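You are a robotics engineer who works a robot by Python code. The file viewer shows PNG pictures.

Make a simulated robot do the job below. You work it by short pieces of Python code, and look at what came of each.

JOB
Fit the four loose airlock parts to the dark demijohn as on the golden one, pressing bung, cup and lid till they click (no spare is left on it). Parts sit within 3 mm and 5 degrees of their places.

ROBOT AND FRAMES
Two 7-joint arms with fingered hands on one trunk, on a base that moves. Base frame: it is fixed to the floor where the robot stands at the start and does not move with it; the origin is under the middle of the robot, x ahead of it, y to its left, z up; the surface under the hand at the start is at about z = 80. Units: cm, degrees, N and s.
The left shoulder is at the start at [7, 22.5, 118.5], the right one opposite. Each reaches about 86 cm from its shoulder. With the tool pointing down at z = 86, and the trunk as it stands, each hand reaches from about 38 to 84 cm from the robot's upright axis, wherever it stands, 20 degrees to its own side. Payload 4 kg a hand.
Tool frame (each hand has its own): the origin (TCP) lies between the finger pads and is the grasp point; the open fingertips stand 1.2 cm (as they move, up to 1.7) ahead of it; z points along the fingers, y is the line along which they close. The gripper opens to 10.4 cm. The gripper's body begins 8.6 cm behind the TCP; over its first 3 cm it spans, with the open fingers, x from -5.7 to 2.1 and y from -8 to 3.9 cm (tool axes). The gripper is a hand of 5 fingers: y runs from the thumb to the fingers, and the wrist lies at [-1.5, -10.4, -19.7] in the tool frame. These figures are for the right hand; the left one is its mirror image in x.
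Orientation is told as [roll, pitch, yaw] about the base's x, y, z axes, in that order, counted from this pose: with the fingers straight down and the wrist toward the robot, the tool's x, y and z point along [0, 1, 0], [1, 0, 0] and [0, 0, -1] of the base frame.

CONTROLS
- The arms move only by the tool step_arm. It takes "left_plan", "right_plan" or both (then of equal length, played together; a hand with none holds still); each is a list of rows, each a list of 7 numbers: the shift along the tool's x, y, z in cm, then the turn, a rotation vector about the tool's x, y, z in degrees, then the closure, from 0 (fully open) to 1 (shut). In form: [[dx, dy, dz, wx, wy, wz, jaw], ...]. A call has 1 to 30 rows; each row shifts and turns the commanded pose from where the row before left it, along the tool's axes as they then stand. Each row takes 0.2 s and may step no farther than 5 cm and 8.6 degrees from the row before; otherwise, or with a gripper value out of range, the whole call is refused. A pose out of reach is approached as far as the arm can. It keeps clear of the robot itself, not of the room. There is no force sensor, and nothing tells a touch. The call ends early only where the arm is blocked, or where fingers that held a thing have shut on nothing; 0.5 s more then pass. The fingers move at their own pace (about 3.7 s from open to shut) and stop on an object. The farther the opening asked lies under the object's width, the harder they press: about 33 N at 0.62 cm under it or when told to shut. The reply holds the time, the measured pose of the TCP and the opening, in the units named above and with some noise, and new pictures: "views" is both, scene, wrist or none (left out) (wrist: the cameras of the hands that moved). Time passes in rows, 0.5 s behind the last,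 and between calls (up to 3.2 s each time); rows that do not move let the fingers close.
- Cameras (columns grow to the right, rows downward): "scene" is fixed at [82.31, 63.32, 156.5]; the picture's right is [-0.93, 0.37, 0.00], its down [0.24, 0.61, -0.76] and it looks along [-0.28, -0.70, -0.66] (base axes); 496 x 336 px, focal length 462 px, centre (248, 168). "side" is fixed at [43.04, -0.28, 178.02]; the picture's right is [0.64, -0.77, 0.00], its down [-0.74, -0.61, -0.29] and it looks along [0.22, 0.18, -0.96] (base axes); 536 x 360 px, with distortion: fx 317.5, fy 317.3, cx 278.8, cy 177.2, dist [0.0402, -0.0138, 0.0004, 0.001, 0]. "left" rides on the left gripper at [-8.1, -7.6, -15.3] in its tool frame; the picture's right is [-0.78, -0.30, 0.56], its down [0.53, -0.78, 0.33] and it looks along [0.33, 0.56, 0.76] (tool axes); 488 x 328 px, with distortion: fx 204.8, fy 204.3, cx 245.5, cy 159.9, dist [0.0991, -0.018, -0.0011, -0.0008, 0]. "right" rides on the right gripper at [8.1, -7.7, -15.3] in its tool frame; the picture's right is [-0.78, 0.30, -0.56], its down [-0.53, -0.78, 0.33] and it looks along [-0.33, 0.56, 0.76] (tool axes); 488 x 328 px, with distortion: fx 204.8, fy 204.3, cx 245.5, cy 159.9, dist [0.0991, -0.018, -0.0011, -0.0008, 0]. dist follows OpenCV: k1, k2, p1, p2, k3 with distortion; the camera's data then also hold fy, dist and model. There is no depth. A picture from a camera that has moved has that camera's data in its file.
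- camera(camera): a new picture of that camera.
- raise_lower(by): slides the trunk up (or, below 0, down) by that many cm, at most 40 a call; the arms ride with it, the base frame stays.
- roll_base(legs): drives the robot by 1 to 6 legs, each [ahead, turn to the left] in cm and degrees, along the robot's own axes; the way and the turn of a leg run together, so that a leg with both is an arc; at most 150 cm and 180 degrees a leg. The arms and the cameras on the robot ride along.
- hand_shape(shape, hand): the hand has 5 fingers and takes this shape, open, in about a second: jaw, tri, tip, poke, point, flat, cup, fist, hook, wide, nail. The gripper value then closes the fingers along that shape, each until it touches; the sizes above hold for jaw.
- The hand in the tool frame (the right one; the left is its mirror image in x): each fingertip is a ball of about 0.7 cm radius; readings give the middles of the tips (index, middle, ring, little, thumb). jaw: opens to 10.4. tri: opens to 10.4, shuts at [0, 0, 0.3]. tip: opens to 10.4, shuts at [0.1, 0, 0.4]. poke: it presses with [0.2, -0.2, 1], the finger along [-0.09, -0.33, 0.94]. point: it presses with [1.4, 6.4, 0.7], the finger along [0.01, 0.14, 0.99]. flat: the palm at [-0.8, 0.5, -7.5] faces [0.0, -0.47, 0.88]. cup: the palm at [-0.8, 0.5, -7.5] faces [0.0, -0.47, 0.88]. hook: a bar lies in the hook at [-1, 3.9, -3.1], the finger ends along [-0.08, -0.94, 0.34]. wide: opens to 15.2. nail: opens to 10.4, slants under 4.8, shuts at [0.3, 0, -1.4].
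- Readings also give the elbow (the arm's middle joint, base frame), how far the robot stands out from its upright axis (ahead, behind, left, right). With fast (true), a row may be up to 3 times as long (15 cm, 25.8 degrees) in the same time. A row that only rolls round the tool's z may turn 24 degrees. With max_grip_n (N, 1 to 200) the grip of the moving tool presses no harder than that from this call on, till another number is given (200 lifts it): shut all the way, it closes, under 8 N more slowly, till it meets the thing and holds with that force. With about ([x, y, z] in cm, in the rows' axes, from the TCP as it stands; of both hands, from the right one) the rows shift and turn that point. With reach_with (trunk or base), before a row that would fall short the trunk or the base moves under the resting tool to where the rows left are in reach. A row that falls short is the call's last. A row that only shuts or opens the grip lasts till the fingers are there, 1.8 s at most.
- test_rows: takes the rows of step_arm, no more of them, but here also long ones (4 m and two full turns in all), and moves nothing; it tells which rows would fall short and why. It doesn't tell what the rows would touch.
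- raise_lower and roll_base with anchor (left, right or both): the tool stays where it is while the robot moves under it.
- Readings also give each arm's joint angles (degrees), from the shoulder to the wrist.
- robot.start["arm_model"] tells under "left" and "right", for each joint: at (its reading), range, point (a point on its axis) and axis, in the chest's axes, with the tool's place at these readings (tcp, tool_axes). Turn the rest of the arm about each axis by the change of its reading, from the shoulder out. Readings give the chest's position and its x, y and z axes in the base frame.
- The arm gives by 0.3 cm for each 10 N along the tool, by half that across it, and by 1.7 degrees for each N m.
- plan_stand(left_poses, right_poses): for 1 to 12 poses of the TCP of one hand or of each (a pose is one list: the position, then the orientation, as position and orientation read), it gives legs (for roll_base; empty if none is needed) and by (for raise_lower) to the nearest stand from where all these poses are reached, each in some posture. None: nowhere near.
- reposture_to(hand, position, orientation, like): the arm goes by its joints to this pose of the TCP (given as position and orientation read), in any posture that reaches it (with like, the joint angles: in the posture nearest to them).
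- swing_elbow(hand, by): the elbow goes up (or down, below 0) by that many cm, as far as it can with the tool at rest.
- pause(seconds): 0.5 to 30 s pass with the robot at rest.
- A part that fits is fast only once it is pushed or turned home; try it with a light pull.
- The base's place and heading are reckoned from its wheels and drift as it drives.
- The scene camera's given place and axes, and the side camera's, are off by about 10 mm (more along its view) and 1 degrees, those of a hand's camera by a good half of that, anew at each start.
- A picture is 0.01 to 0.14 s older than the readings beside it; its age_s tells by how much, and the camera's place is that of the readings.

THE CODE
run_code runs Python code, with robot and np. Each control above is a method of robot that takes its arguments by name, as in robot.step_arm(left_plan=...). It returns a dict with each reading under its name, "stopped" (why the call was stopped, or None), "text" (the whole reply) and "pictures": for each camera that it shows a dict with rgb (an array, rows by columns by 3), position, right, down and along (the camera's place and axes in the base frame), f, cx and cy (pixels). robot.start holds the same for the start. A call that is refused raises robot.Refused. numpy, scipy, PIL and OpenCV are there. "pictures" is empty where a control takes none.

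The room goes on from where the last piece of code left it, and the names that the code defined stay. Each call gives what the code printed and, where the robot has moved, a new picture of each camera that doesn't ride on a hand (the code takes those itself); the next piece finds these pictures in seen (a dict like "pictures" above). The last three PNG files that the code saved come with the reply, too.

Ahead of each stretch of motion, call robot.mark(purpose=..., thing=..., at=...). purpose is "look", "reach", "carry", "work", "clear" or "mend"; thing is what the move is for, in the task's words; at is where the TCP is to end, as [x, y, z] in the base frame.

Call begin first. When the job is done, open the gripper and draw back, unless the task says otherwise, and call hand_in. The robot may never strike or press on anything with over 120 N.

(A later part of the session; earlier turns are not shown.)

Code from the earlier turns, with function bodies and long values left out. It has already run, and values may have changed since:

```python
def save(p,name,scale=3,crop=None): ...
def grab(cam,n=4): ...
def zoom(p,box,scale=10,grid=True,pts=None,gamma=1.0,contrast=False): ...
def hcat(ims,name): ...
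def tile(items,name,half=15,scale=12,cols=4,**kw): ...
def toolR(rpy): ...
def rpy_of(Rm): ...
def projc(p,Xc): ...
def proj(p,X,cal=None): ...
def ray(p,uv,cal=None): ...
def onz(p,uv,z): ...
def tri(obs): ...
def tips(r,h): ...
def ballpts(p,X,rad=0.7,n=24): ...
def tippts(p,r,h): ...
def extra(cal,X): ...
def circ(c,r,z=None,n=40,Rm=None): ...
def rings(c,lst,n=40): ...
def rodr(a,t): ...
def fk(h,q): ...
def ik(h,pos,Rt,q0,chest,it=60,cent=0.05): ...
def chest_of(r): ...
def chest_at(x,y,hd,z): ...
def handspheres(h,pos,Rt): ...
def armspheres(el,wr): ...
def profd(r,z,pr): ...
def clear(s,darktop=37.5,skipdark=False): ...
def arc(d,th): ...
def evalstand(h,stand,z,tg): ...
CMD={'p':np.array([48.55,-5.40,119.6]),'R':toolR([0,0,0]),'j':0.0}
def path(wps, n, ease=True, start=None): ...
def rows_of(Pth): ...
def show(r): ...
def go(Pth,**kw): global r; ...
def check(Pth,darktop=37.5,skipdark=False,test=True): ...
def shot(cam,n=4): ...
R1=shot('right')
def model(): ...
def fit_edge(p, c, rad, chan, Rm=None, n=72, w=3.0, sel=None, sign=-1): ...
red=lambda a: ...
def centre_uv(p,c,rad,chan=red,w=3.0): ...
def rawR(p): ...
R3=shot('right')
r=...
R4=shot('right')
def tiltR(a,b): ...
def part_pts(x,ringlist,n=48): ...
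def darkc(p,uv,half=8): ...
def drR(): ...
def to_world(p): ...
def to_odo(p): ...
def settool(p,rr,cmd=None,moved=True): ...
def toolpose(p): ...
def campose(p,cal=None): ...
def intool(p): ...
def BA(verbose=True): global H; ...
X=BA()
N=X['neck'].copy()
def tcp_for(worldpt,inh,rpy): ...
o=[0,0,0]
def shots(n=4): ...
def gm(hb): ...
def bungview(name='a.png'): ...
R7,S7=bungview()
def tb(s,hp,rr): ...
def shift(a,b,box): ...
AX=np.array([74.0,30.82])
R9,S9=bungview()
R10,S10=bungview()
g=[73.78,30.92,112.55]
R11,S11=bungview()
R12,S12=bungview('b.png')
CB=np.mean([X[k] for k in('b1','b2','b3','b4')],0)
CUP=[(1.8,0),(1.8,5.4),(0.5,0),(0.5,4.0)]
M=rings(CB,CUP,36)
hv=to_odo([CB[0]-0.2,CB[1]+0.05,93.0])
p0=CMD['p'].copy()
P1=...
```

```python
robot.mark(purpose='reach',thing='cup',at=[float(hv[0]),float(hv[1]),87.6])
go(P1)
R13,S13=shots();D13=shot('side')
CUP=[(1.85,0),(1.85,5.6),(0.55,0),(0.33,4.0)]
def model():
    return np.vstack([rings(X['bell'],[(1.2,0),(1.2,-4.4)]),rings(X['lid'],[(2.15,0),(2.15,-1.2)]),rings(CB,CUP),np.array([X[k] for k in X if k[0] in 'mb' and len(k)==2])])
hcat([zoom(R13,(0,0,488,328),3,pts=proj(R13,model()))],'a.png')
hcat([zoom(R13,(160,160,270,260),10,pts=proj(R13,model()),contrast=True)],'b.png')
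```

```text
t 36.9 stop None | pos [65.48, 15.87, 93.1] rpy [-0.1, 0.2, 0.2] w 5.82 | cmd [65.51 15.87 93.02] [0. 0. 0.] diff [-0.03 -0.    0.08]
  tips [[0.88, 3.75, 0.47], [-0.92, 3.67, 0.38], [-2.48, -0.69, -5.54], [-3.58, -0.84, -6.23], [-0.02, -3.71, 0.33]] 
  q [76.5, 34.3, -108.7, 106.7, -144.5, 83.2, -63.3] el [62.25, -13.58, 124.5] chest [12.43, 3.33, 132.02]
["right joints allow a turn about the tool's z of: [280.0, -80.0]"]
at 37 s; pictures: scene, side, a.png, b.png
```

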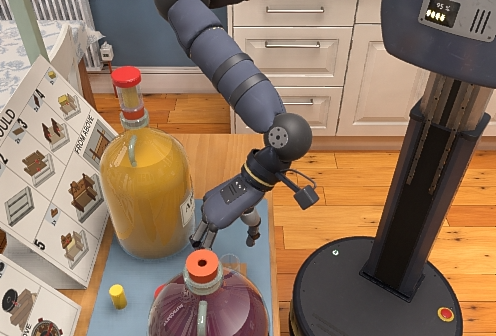

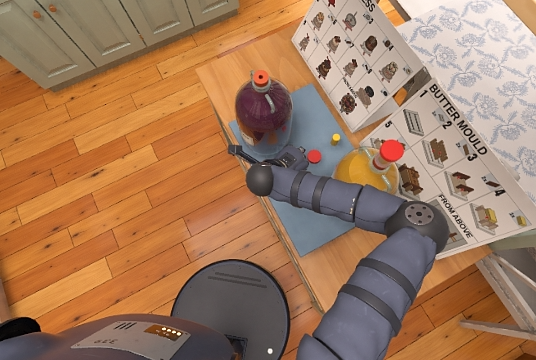

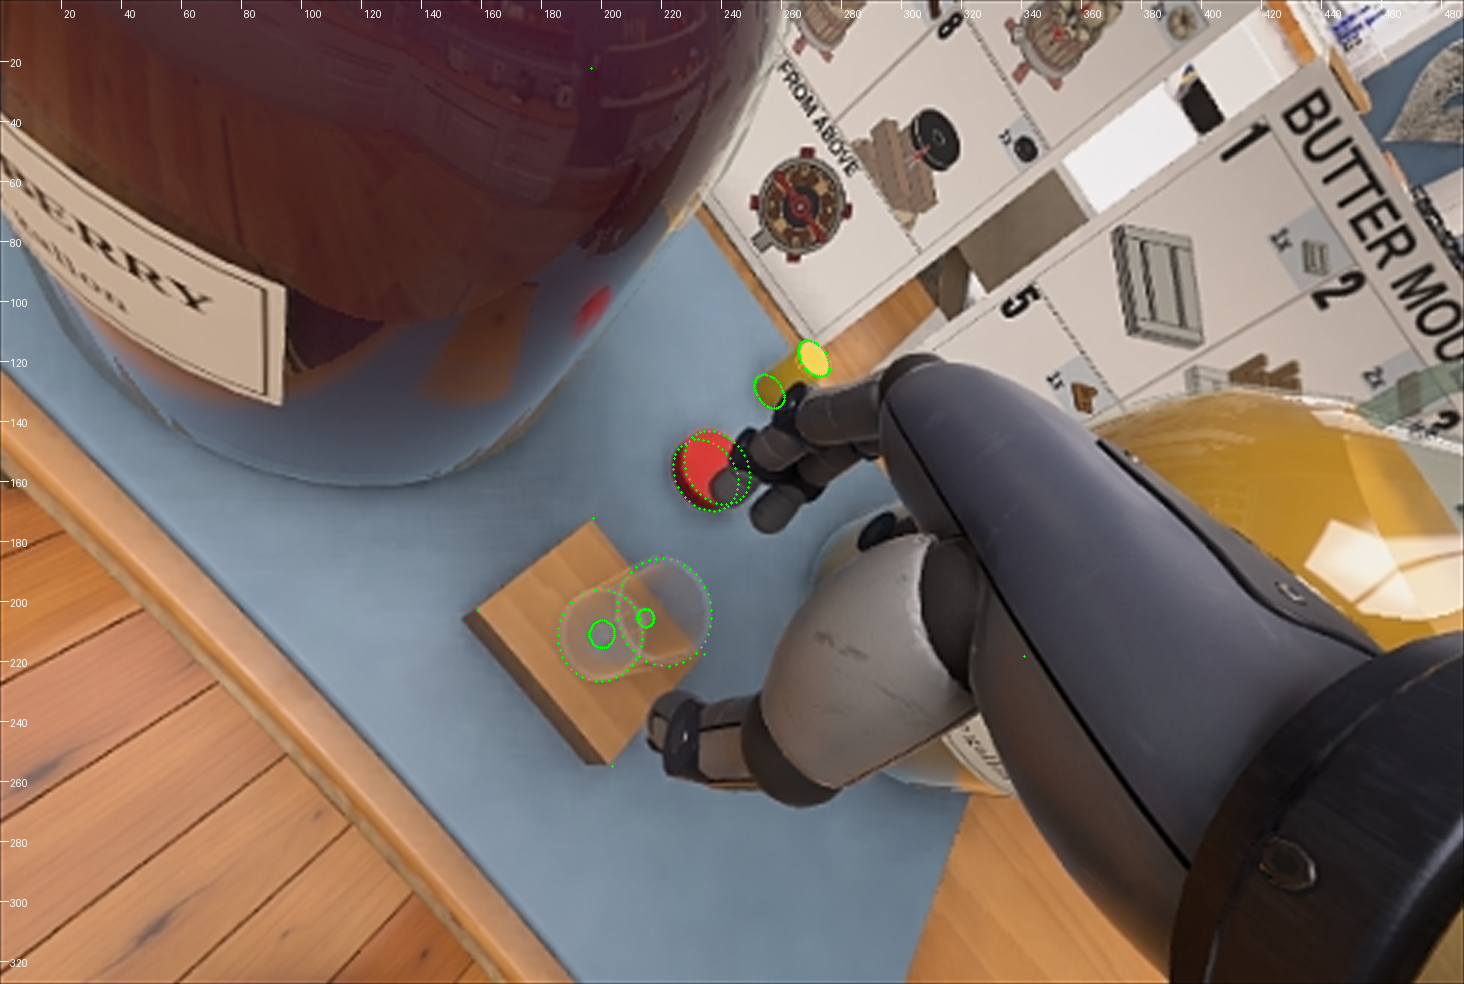

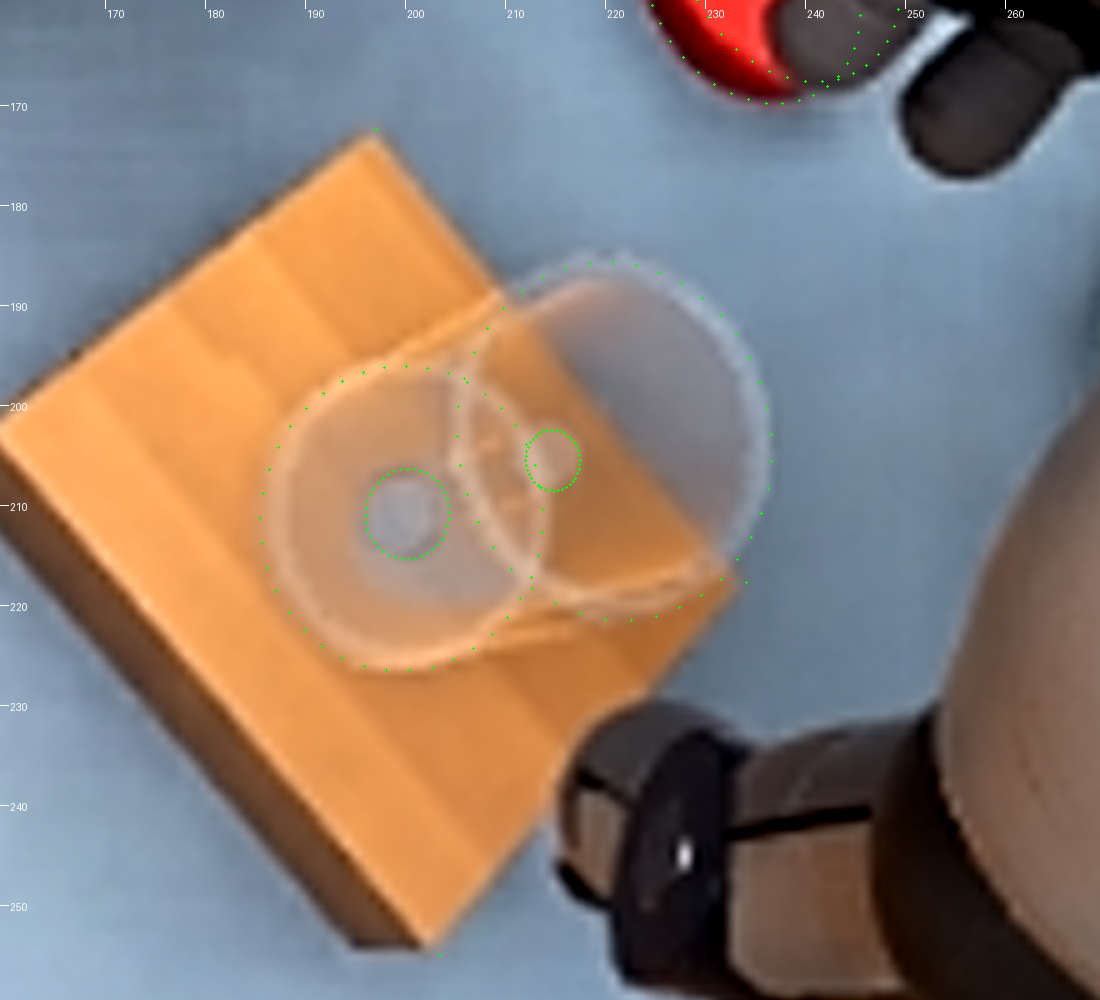

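```python
g=[65.51,15.92,87.8]
go(np.vstack([path([(g,o,0.47)],5),[[*g,*o,0.5],[*g,*o,0.62],[*g,*o,0.8]]]),max_grip_n=18)
R14,S14=shots();r14=r
tile([(R14,235,200,proj(R14,model())),(S14,226,255,proj(S14,model()))],'a.png',half=42,scale=10,contrast=True)
```

```text
t 40.2 stop None | pos [65.47, 15.98, 87.89] rpy [0.1, 0.1, 0.2] w 3.22 | cmd [65.51 15.92 87.8 ] [0. 0. 0.] diff [-0.04  0.06  0.09]
  tips [[0.94, 2.31, 0.38], [-0.76, 2.39, 0.36], [-2.43, -0.72, -6.12], [-3.6, -0.68, -6.71], [0.14, -2.09, 0.19]] 
  q [71.2, 31.7, -110.9, 100.0, -149.3, 78.6, -61.2] el [61.29, -12.82, 121.9] chest [12.43, 3.33, 132.02]
["right joints allow a turn about the tool's z of: [310.0, -90.0]"]
at 40 s; pictures: scene, side, a.png
```

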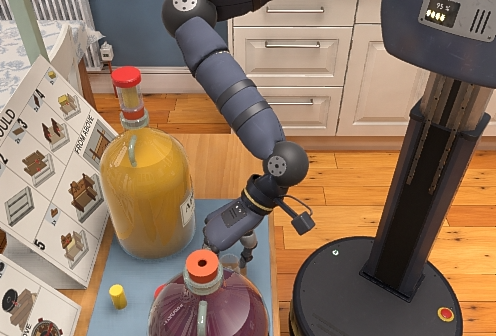

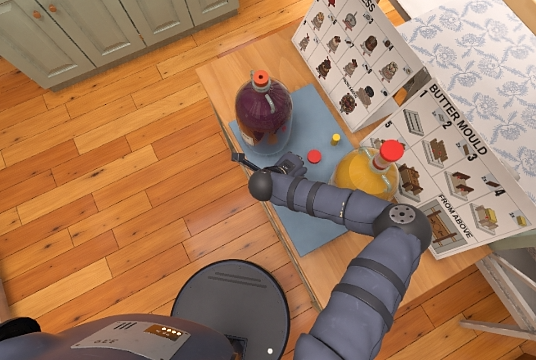

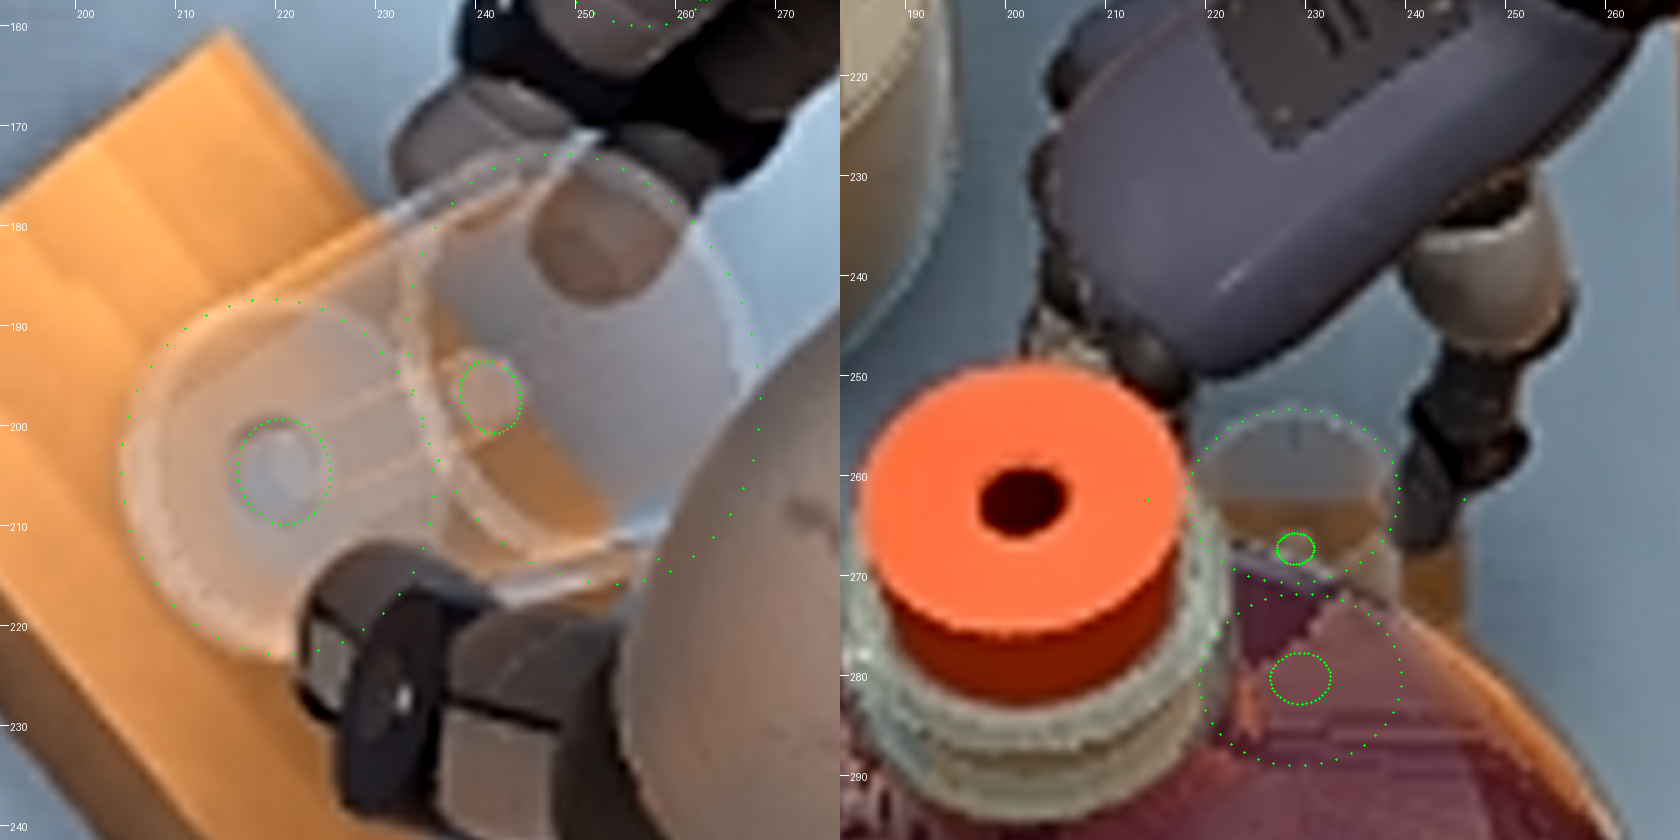

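```python
tp,tR=toolpose(R14);CUPB=tR.T@(CB-tp);print('cup base in tool',CUPB)
BT=N+[0,0,1.6]
t=tcp_for(BT+[0,0,3.5],CUPB,o);print(t)
robot.mark(purpose='carry',thing='cup',at=[float(t[0]),float(t[1]),float(t[2]-3.5)])
g=CMD['p'].copy()
A=np.array([[g[0],g[1],g[2]+dz,*o,0.8] for dz in(0.4,1.1,2.1,3.4,5.2)])
B=path([([g[0],g[1]+0.2,108],o,0.8),([68,20.5,119],o,0.8),([72.3,28.2,121.2],o,0.8),(t,o,0.8)],15,start=dict(p=A[-1,:3],R=toolR(o),j=0.8))
go(np.vstack([A,B]))
R15,S15=shots(8);D15=shot('side')
tp,tR=toolpose(R15);cb=tp+tR@CUPB;print(cb-BT)
CUP=[(1.85,0),(1.85,5.6),(0.33,4.0),(0.4,-2.2)]
M=np.vstack([rings(cb,CUP,24),rings(BT,[(0.5,0),(1.85,0)],24)])
tile([(R15,222,203,proj(R15,M)),(S15,*proj(S15,BT+[0,0,4]),proj(S15,M))],'a.png',half=48,scale=10)
tile([(R15,215,205),(S15,*proj(S15,BT+[0,0,2.5]))],'b.png',half=32,scale=15,contrast=True)
```

```text
cup base in tool [-0.16  0.19  4.16]
[ 73.84  30.97 120.1 ]
t 44.8 stop None | pos [73.84, 30.91, 120.03] rpy [0.0, 0.2, 0.2] w 3.19 | cmd [ 73.84  30.97 120.1 ] [0. 0. 0.] diff [-0.   -0.06 -0.07]
  tips [[0.9, 2.24, 0.29], [-0.88, 2.31, 0.3], [-2.48, -0.37, -6.65], [-3.69, -0.59, -6.99], [0.14, -2.09, 0.19]] 
  q [100.0, 13.6, -91.8, 71.6, -117.7, 91.7, -93.7] el [60.41, -1.43, 137.34] chest [12.42, 3.34, 132.01]
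["right joints allow a turn about the tool's z of: [50.0, -60.0]"]
[-0.02 -0.02  3.46]
at 45 s; pictures: scene, side, a.png, b.png
```

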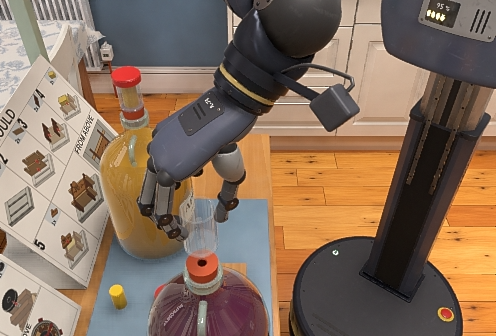

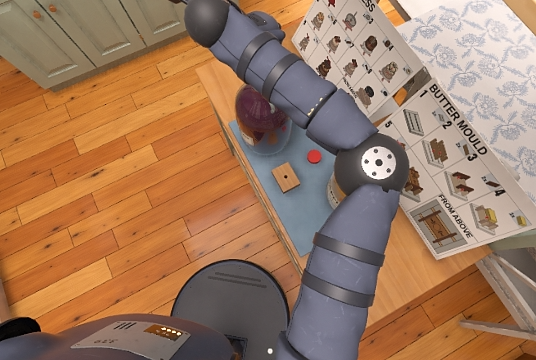

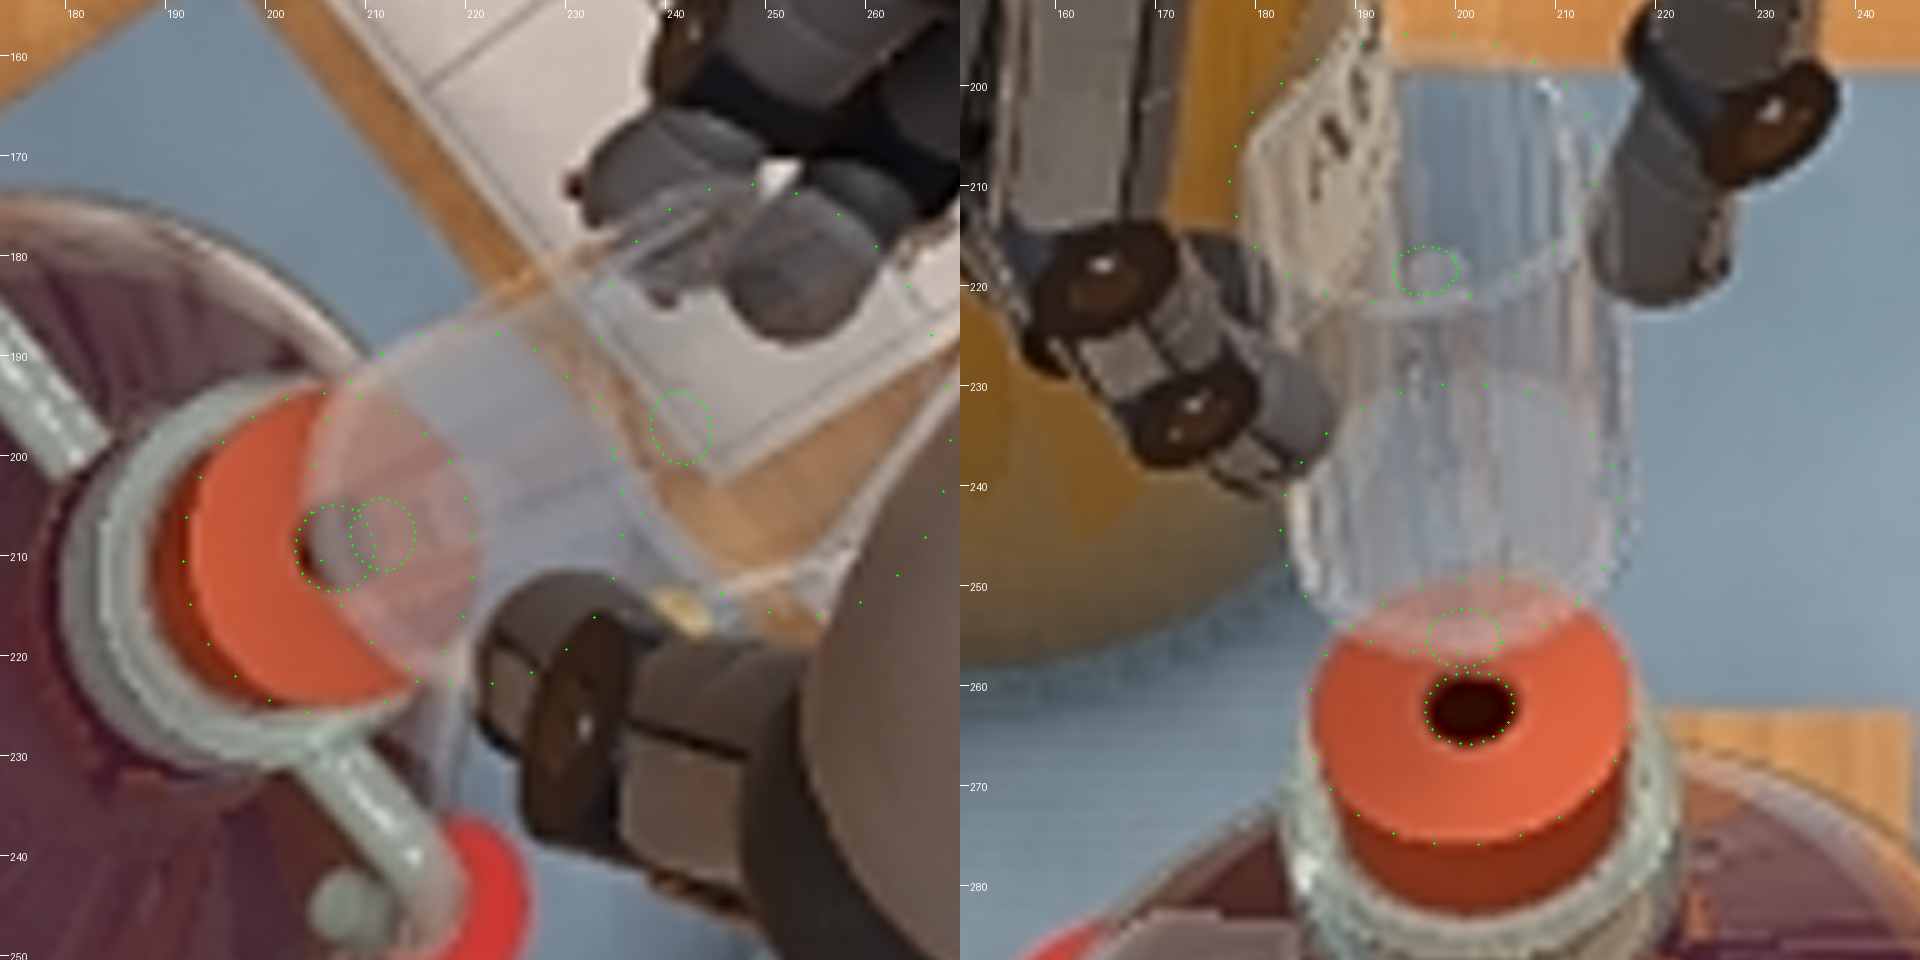

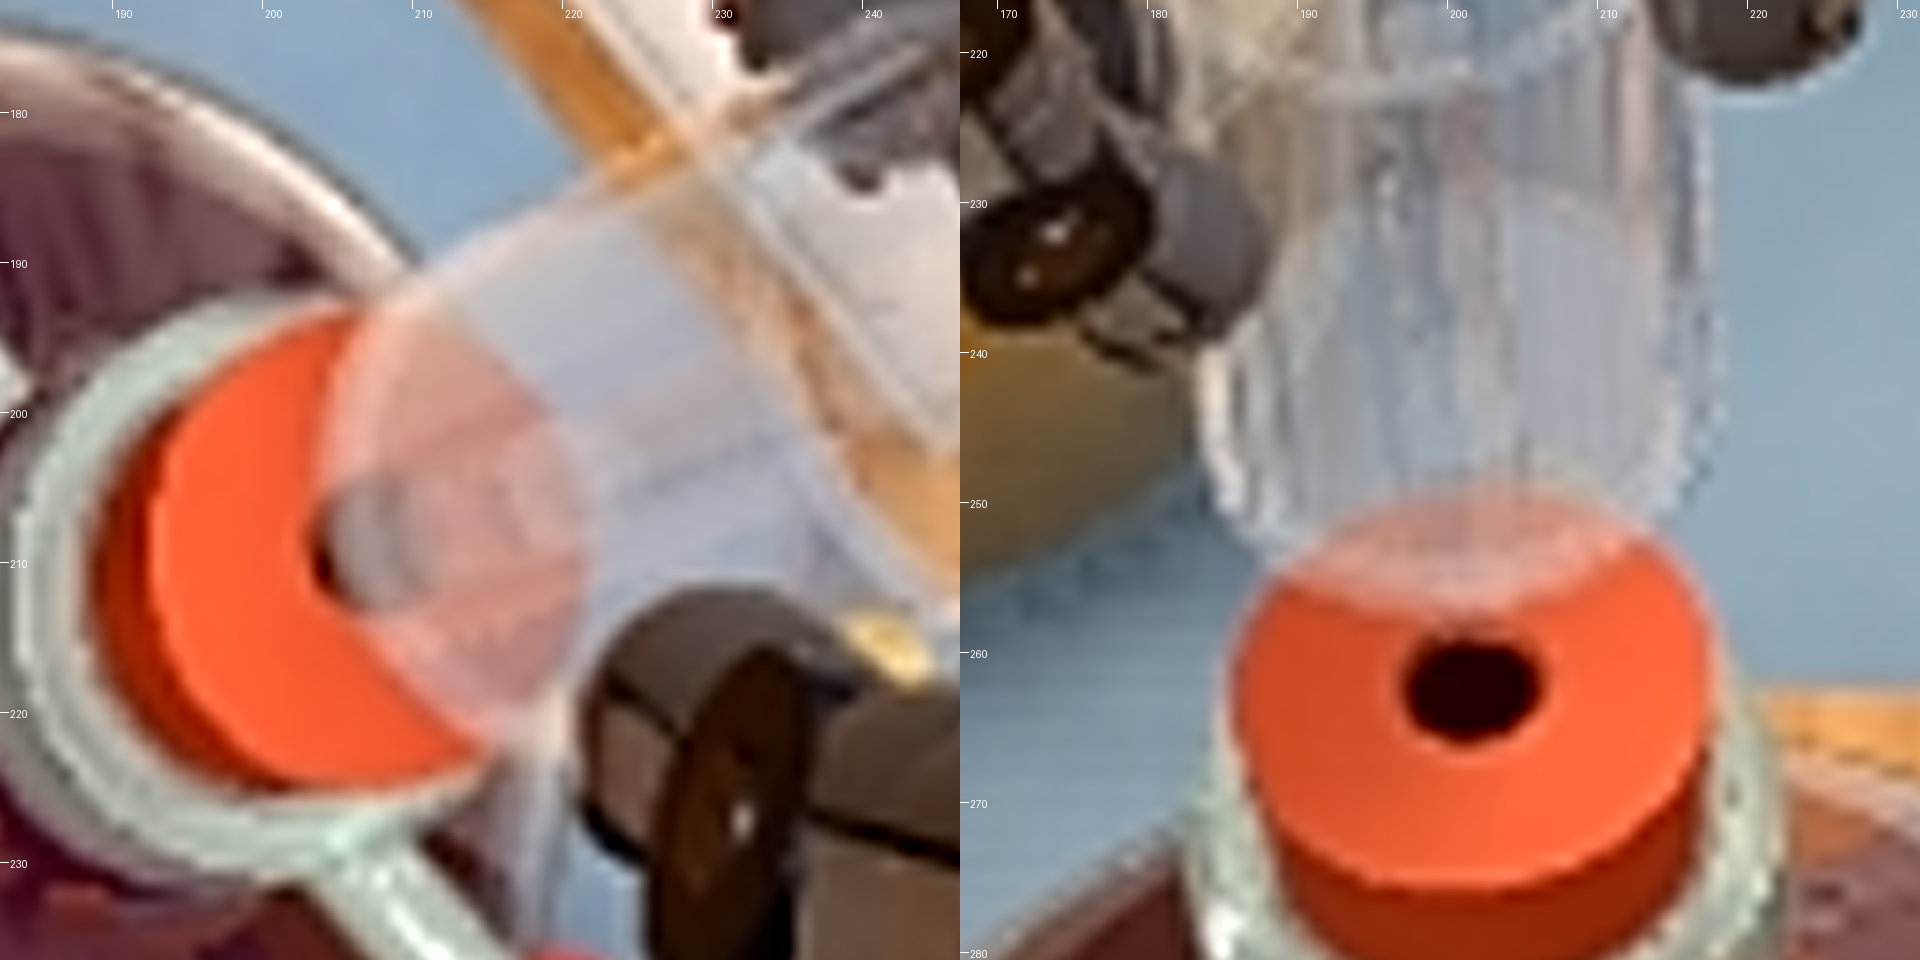

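```python
t=CMD['p']+[0.06,-0.09,0]
go([[t[0],t[1],t[2]-dz,*o,0.8] for dz in(0.3,0.7,1.05,1.35,1.6,1.85,2.1)])
def cupview(name='a.png'):
    a,s=shots(6);tp,tR=toolpose(a);cb=tp+tR@CUPB;print('base by hand',cb-BT,'in-hand shift',shift(R15,a,(236,165,268,190)))
    M=np.vstack([rings(cb,CUP[:3],24),rings(BT,[(1.85,0)],24)])
    tile([(a,230,203,proj(a,M)),(s,*proj(s,BT+[0,0,3]),proj(s,M))],name,half=42,scale=11);return a,s
R16,S16=cupview()
```

```text
t 46.5 stop None | pos [73.95, 30.87, 118.2] rpy [0.1, 0.2, 0.2] w 3.2 | cmd [ 73.9   30.88 118.  ] [0. 0. 0.] diff [ 0.05 -0.01  0.2 ]
  tips [[0.83, 2.22, 0.33], [-0.84, 2.3, 0.29], [-2.48, -0.37, -6.65], [-3.69, -0.59, -6.99], [0.14, -2.09, 0.19]] 
  q [98.4, 14.0, -92.8, 72.5, -118.8, 90.3, -92.3] el [60.63, -1.55, 136.35] chest [12.43, 3.35, 132.01]
["right joints allow a turn about the tool's z of: [60.0, -70.0]"]
base by hand [ 0.12 -0.08  1.47] in-hand shift [ 0.05 -0.2 ]
at 46 s; pictures: scene, side, a.png
```

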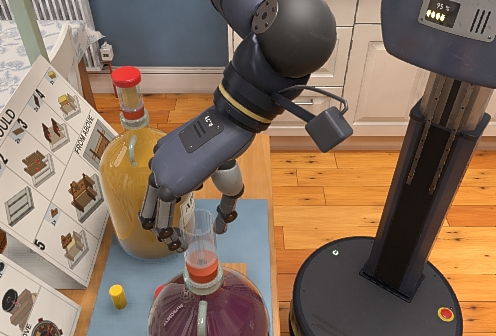

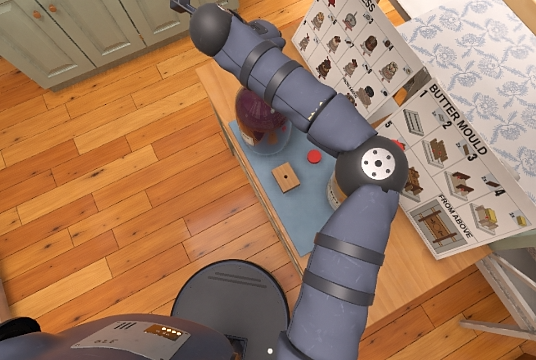

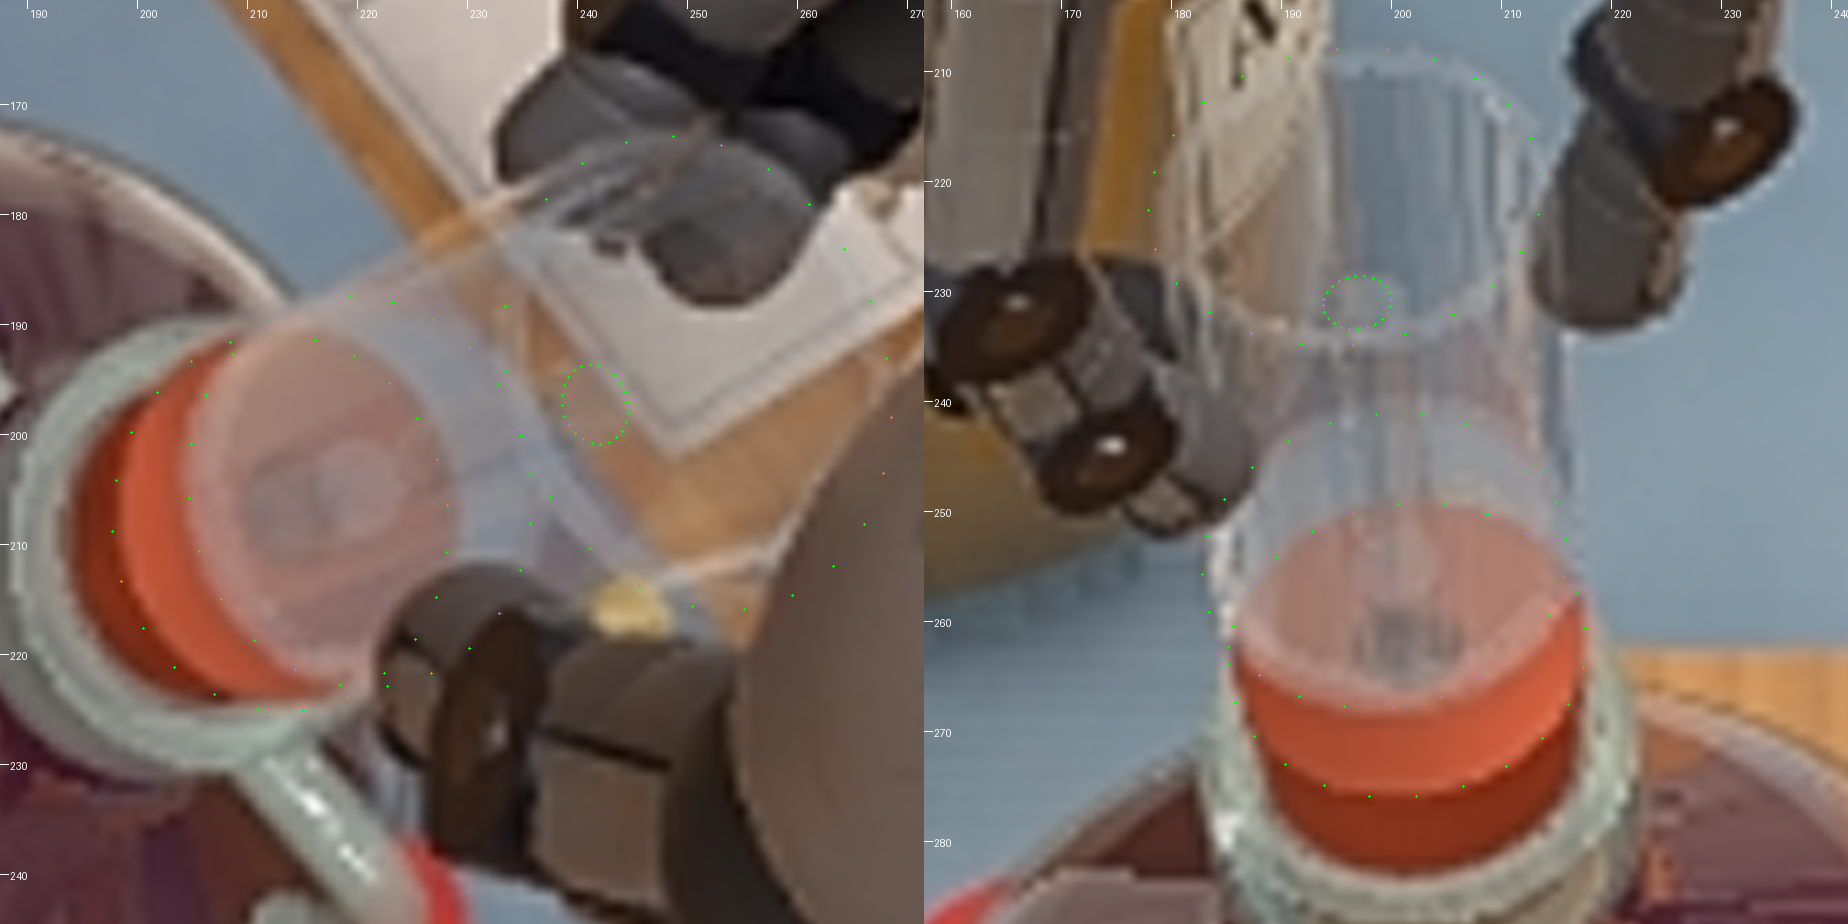

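```python
cs=np.array([73.89,30.89,116.6])
robot.mark(purpose='work',thing='cup',at=list(map(float,cs)))
go([[cs[0],cs[1],z,*o,0.8] for z in(117.6,117.15,116.75,116.4,116.1,115.8,115.55,115.55)],max_grip_n=33)
R17,S17=cupview()
```

```text
t 48.1 stop None | pos [73.86, 30.85, 116.77] rpy [0.5, -0.4, 0.3] w 2.75 | cmd [ 73.89  30.89 115.55] [0. 0. 0.] diff [-0.03 -0.04  1.22]
  tips [[0.83, 2.22, 0.33], [-0.84, 2.3, 0.29], [-2.48, -0.37, -6.65], [-3.69, -0.59, -6.99], [0.07, -2.17, 0.18]] 
  q [97.1, 14.3, -93.6, 73.3, -120.2, 88.9, -90.9] el [60.95, -1.8, 135.97] chest [12.35, 3.27, 131.99]
["right joints allow a turn about the tool's z of: [60.0, -70.0]"]
base by hand [ 0.02 -0.05 -0.32] in-hand shift [0.39 0.16]
at 48 s; pictures: scene, side, a.png
```

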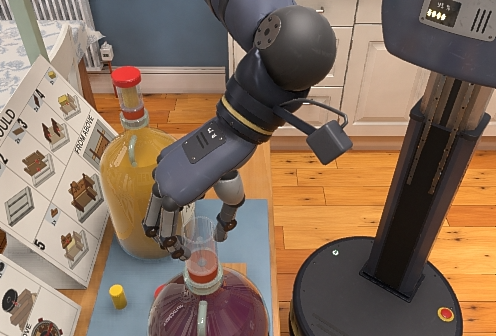

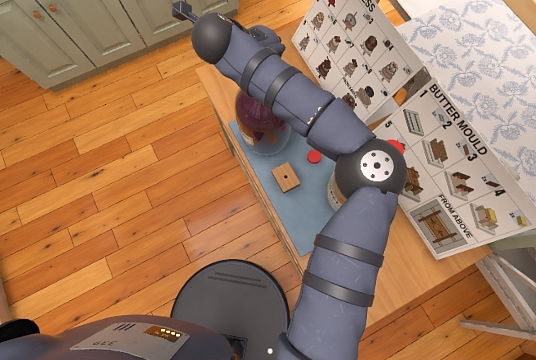

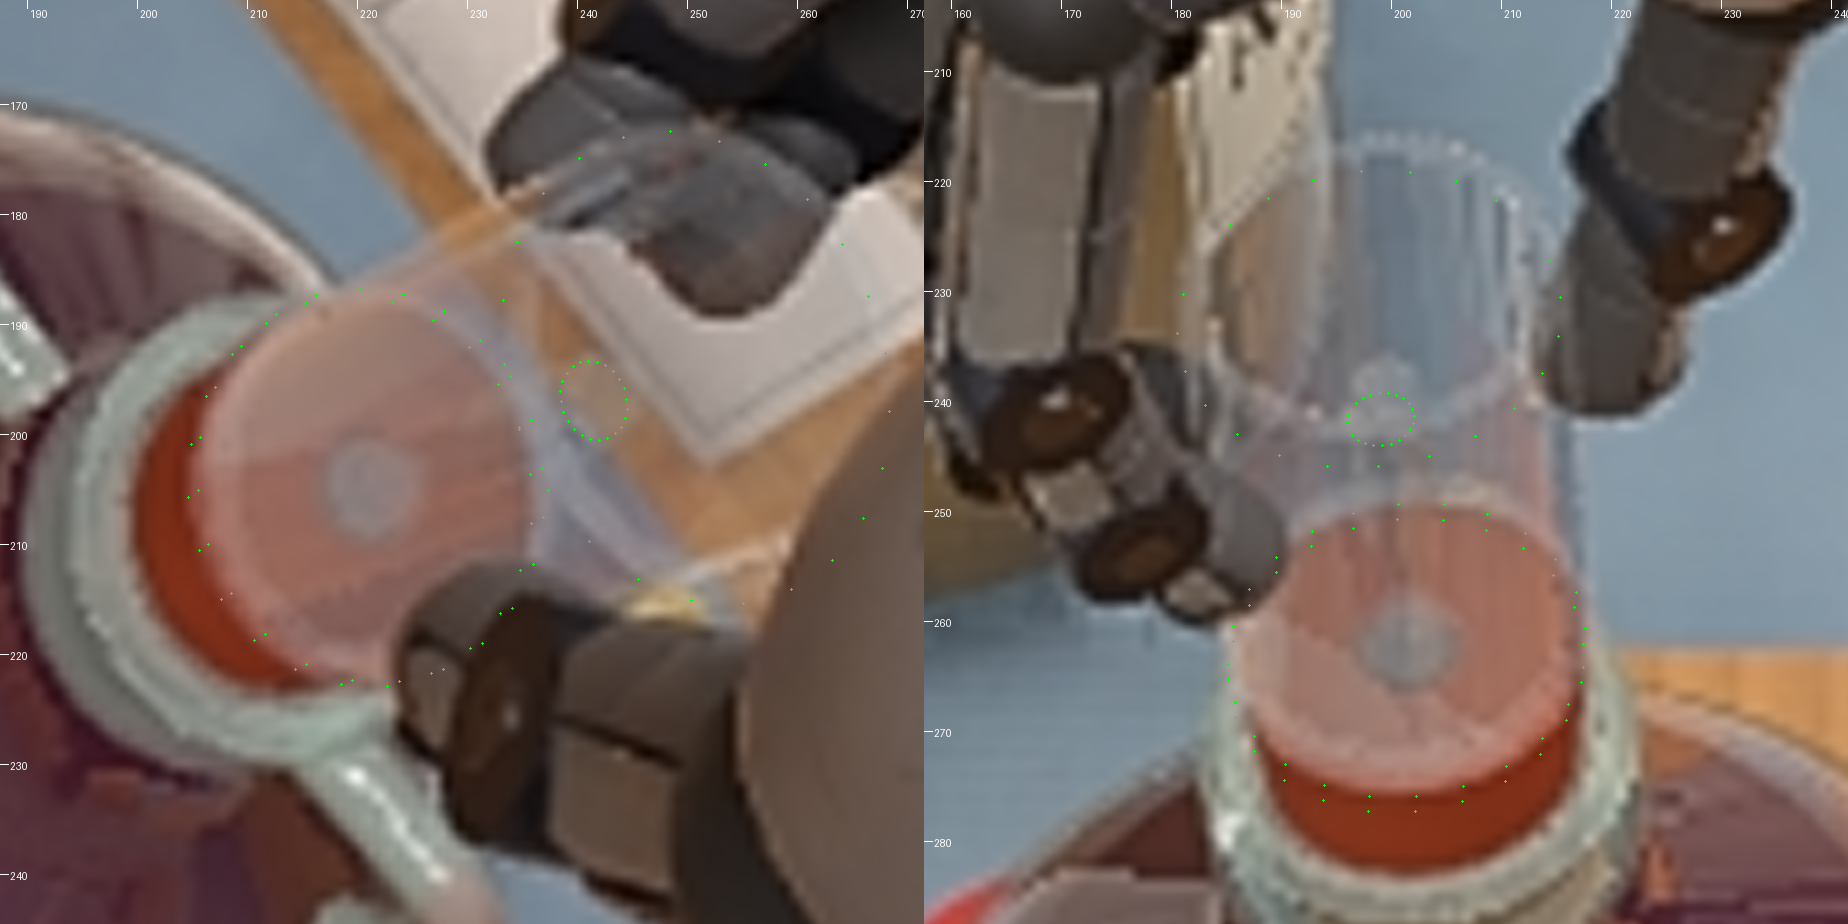

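```python
go([[cs[0],cs[1],z,*o,0.8] for z in(116.0,116.45,116.75,116.95)],max_grip_n=18)
R18,S18=cupview()
print('base edge',shift(S17,S18,(190,268,214,280)),'tube',shift(S17,S18,(192,232,207,247)),'palm',shift(S17,S18,(180,110,240,160)),'index',shift(S17,S18,(165,238,185,260)))
hcat([zoom(s,(175,205,228,295),10,contrast=True) for s in (S17,S18)],'b.png')
```

```text
t 49.2 stop None | pos [73.96, 31.0, 116.91] rpy [0.1, 0.2, 0.3] w 2.8 | cmd [ 73.89  30.89 116.95] [0. 0. 0.] diff [ 0.07  0.11 -0.04]
  tips [[0.88, 2.17, 0.39], [-0.84, 2.31, 0.38], [-2.48, -0.37, -6.65], [-3.69, -0.59, -6.99], [-0.08, -2.23, 0.26]] 
  q [97.5, 14.2, -93.5, 73.1, -119.4, 89.6, -91.5] el [60.82, -1.58, 135.98] chest [12.69, 3.43, 131.93]
["right joints allow a turn about the tool's z of: [60.0, -70.0]"]
base by hand [ 0.07 -0.02  0.3 ] in-hand shift [-0.85 -0.21]
base edge [-0.05  0.02] tube [-0.14  0.09] palm [-1.88 -0.66] index [-0.44 -0.61]
at 49 s; pictures: scene, side, a.png, b.png
```

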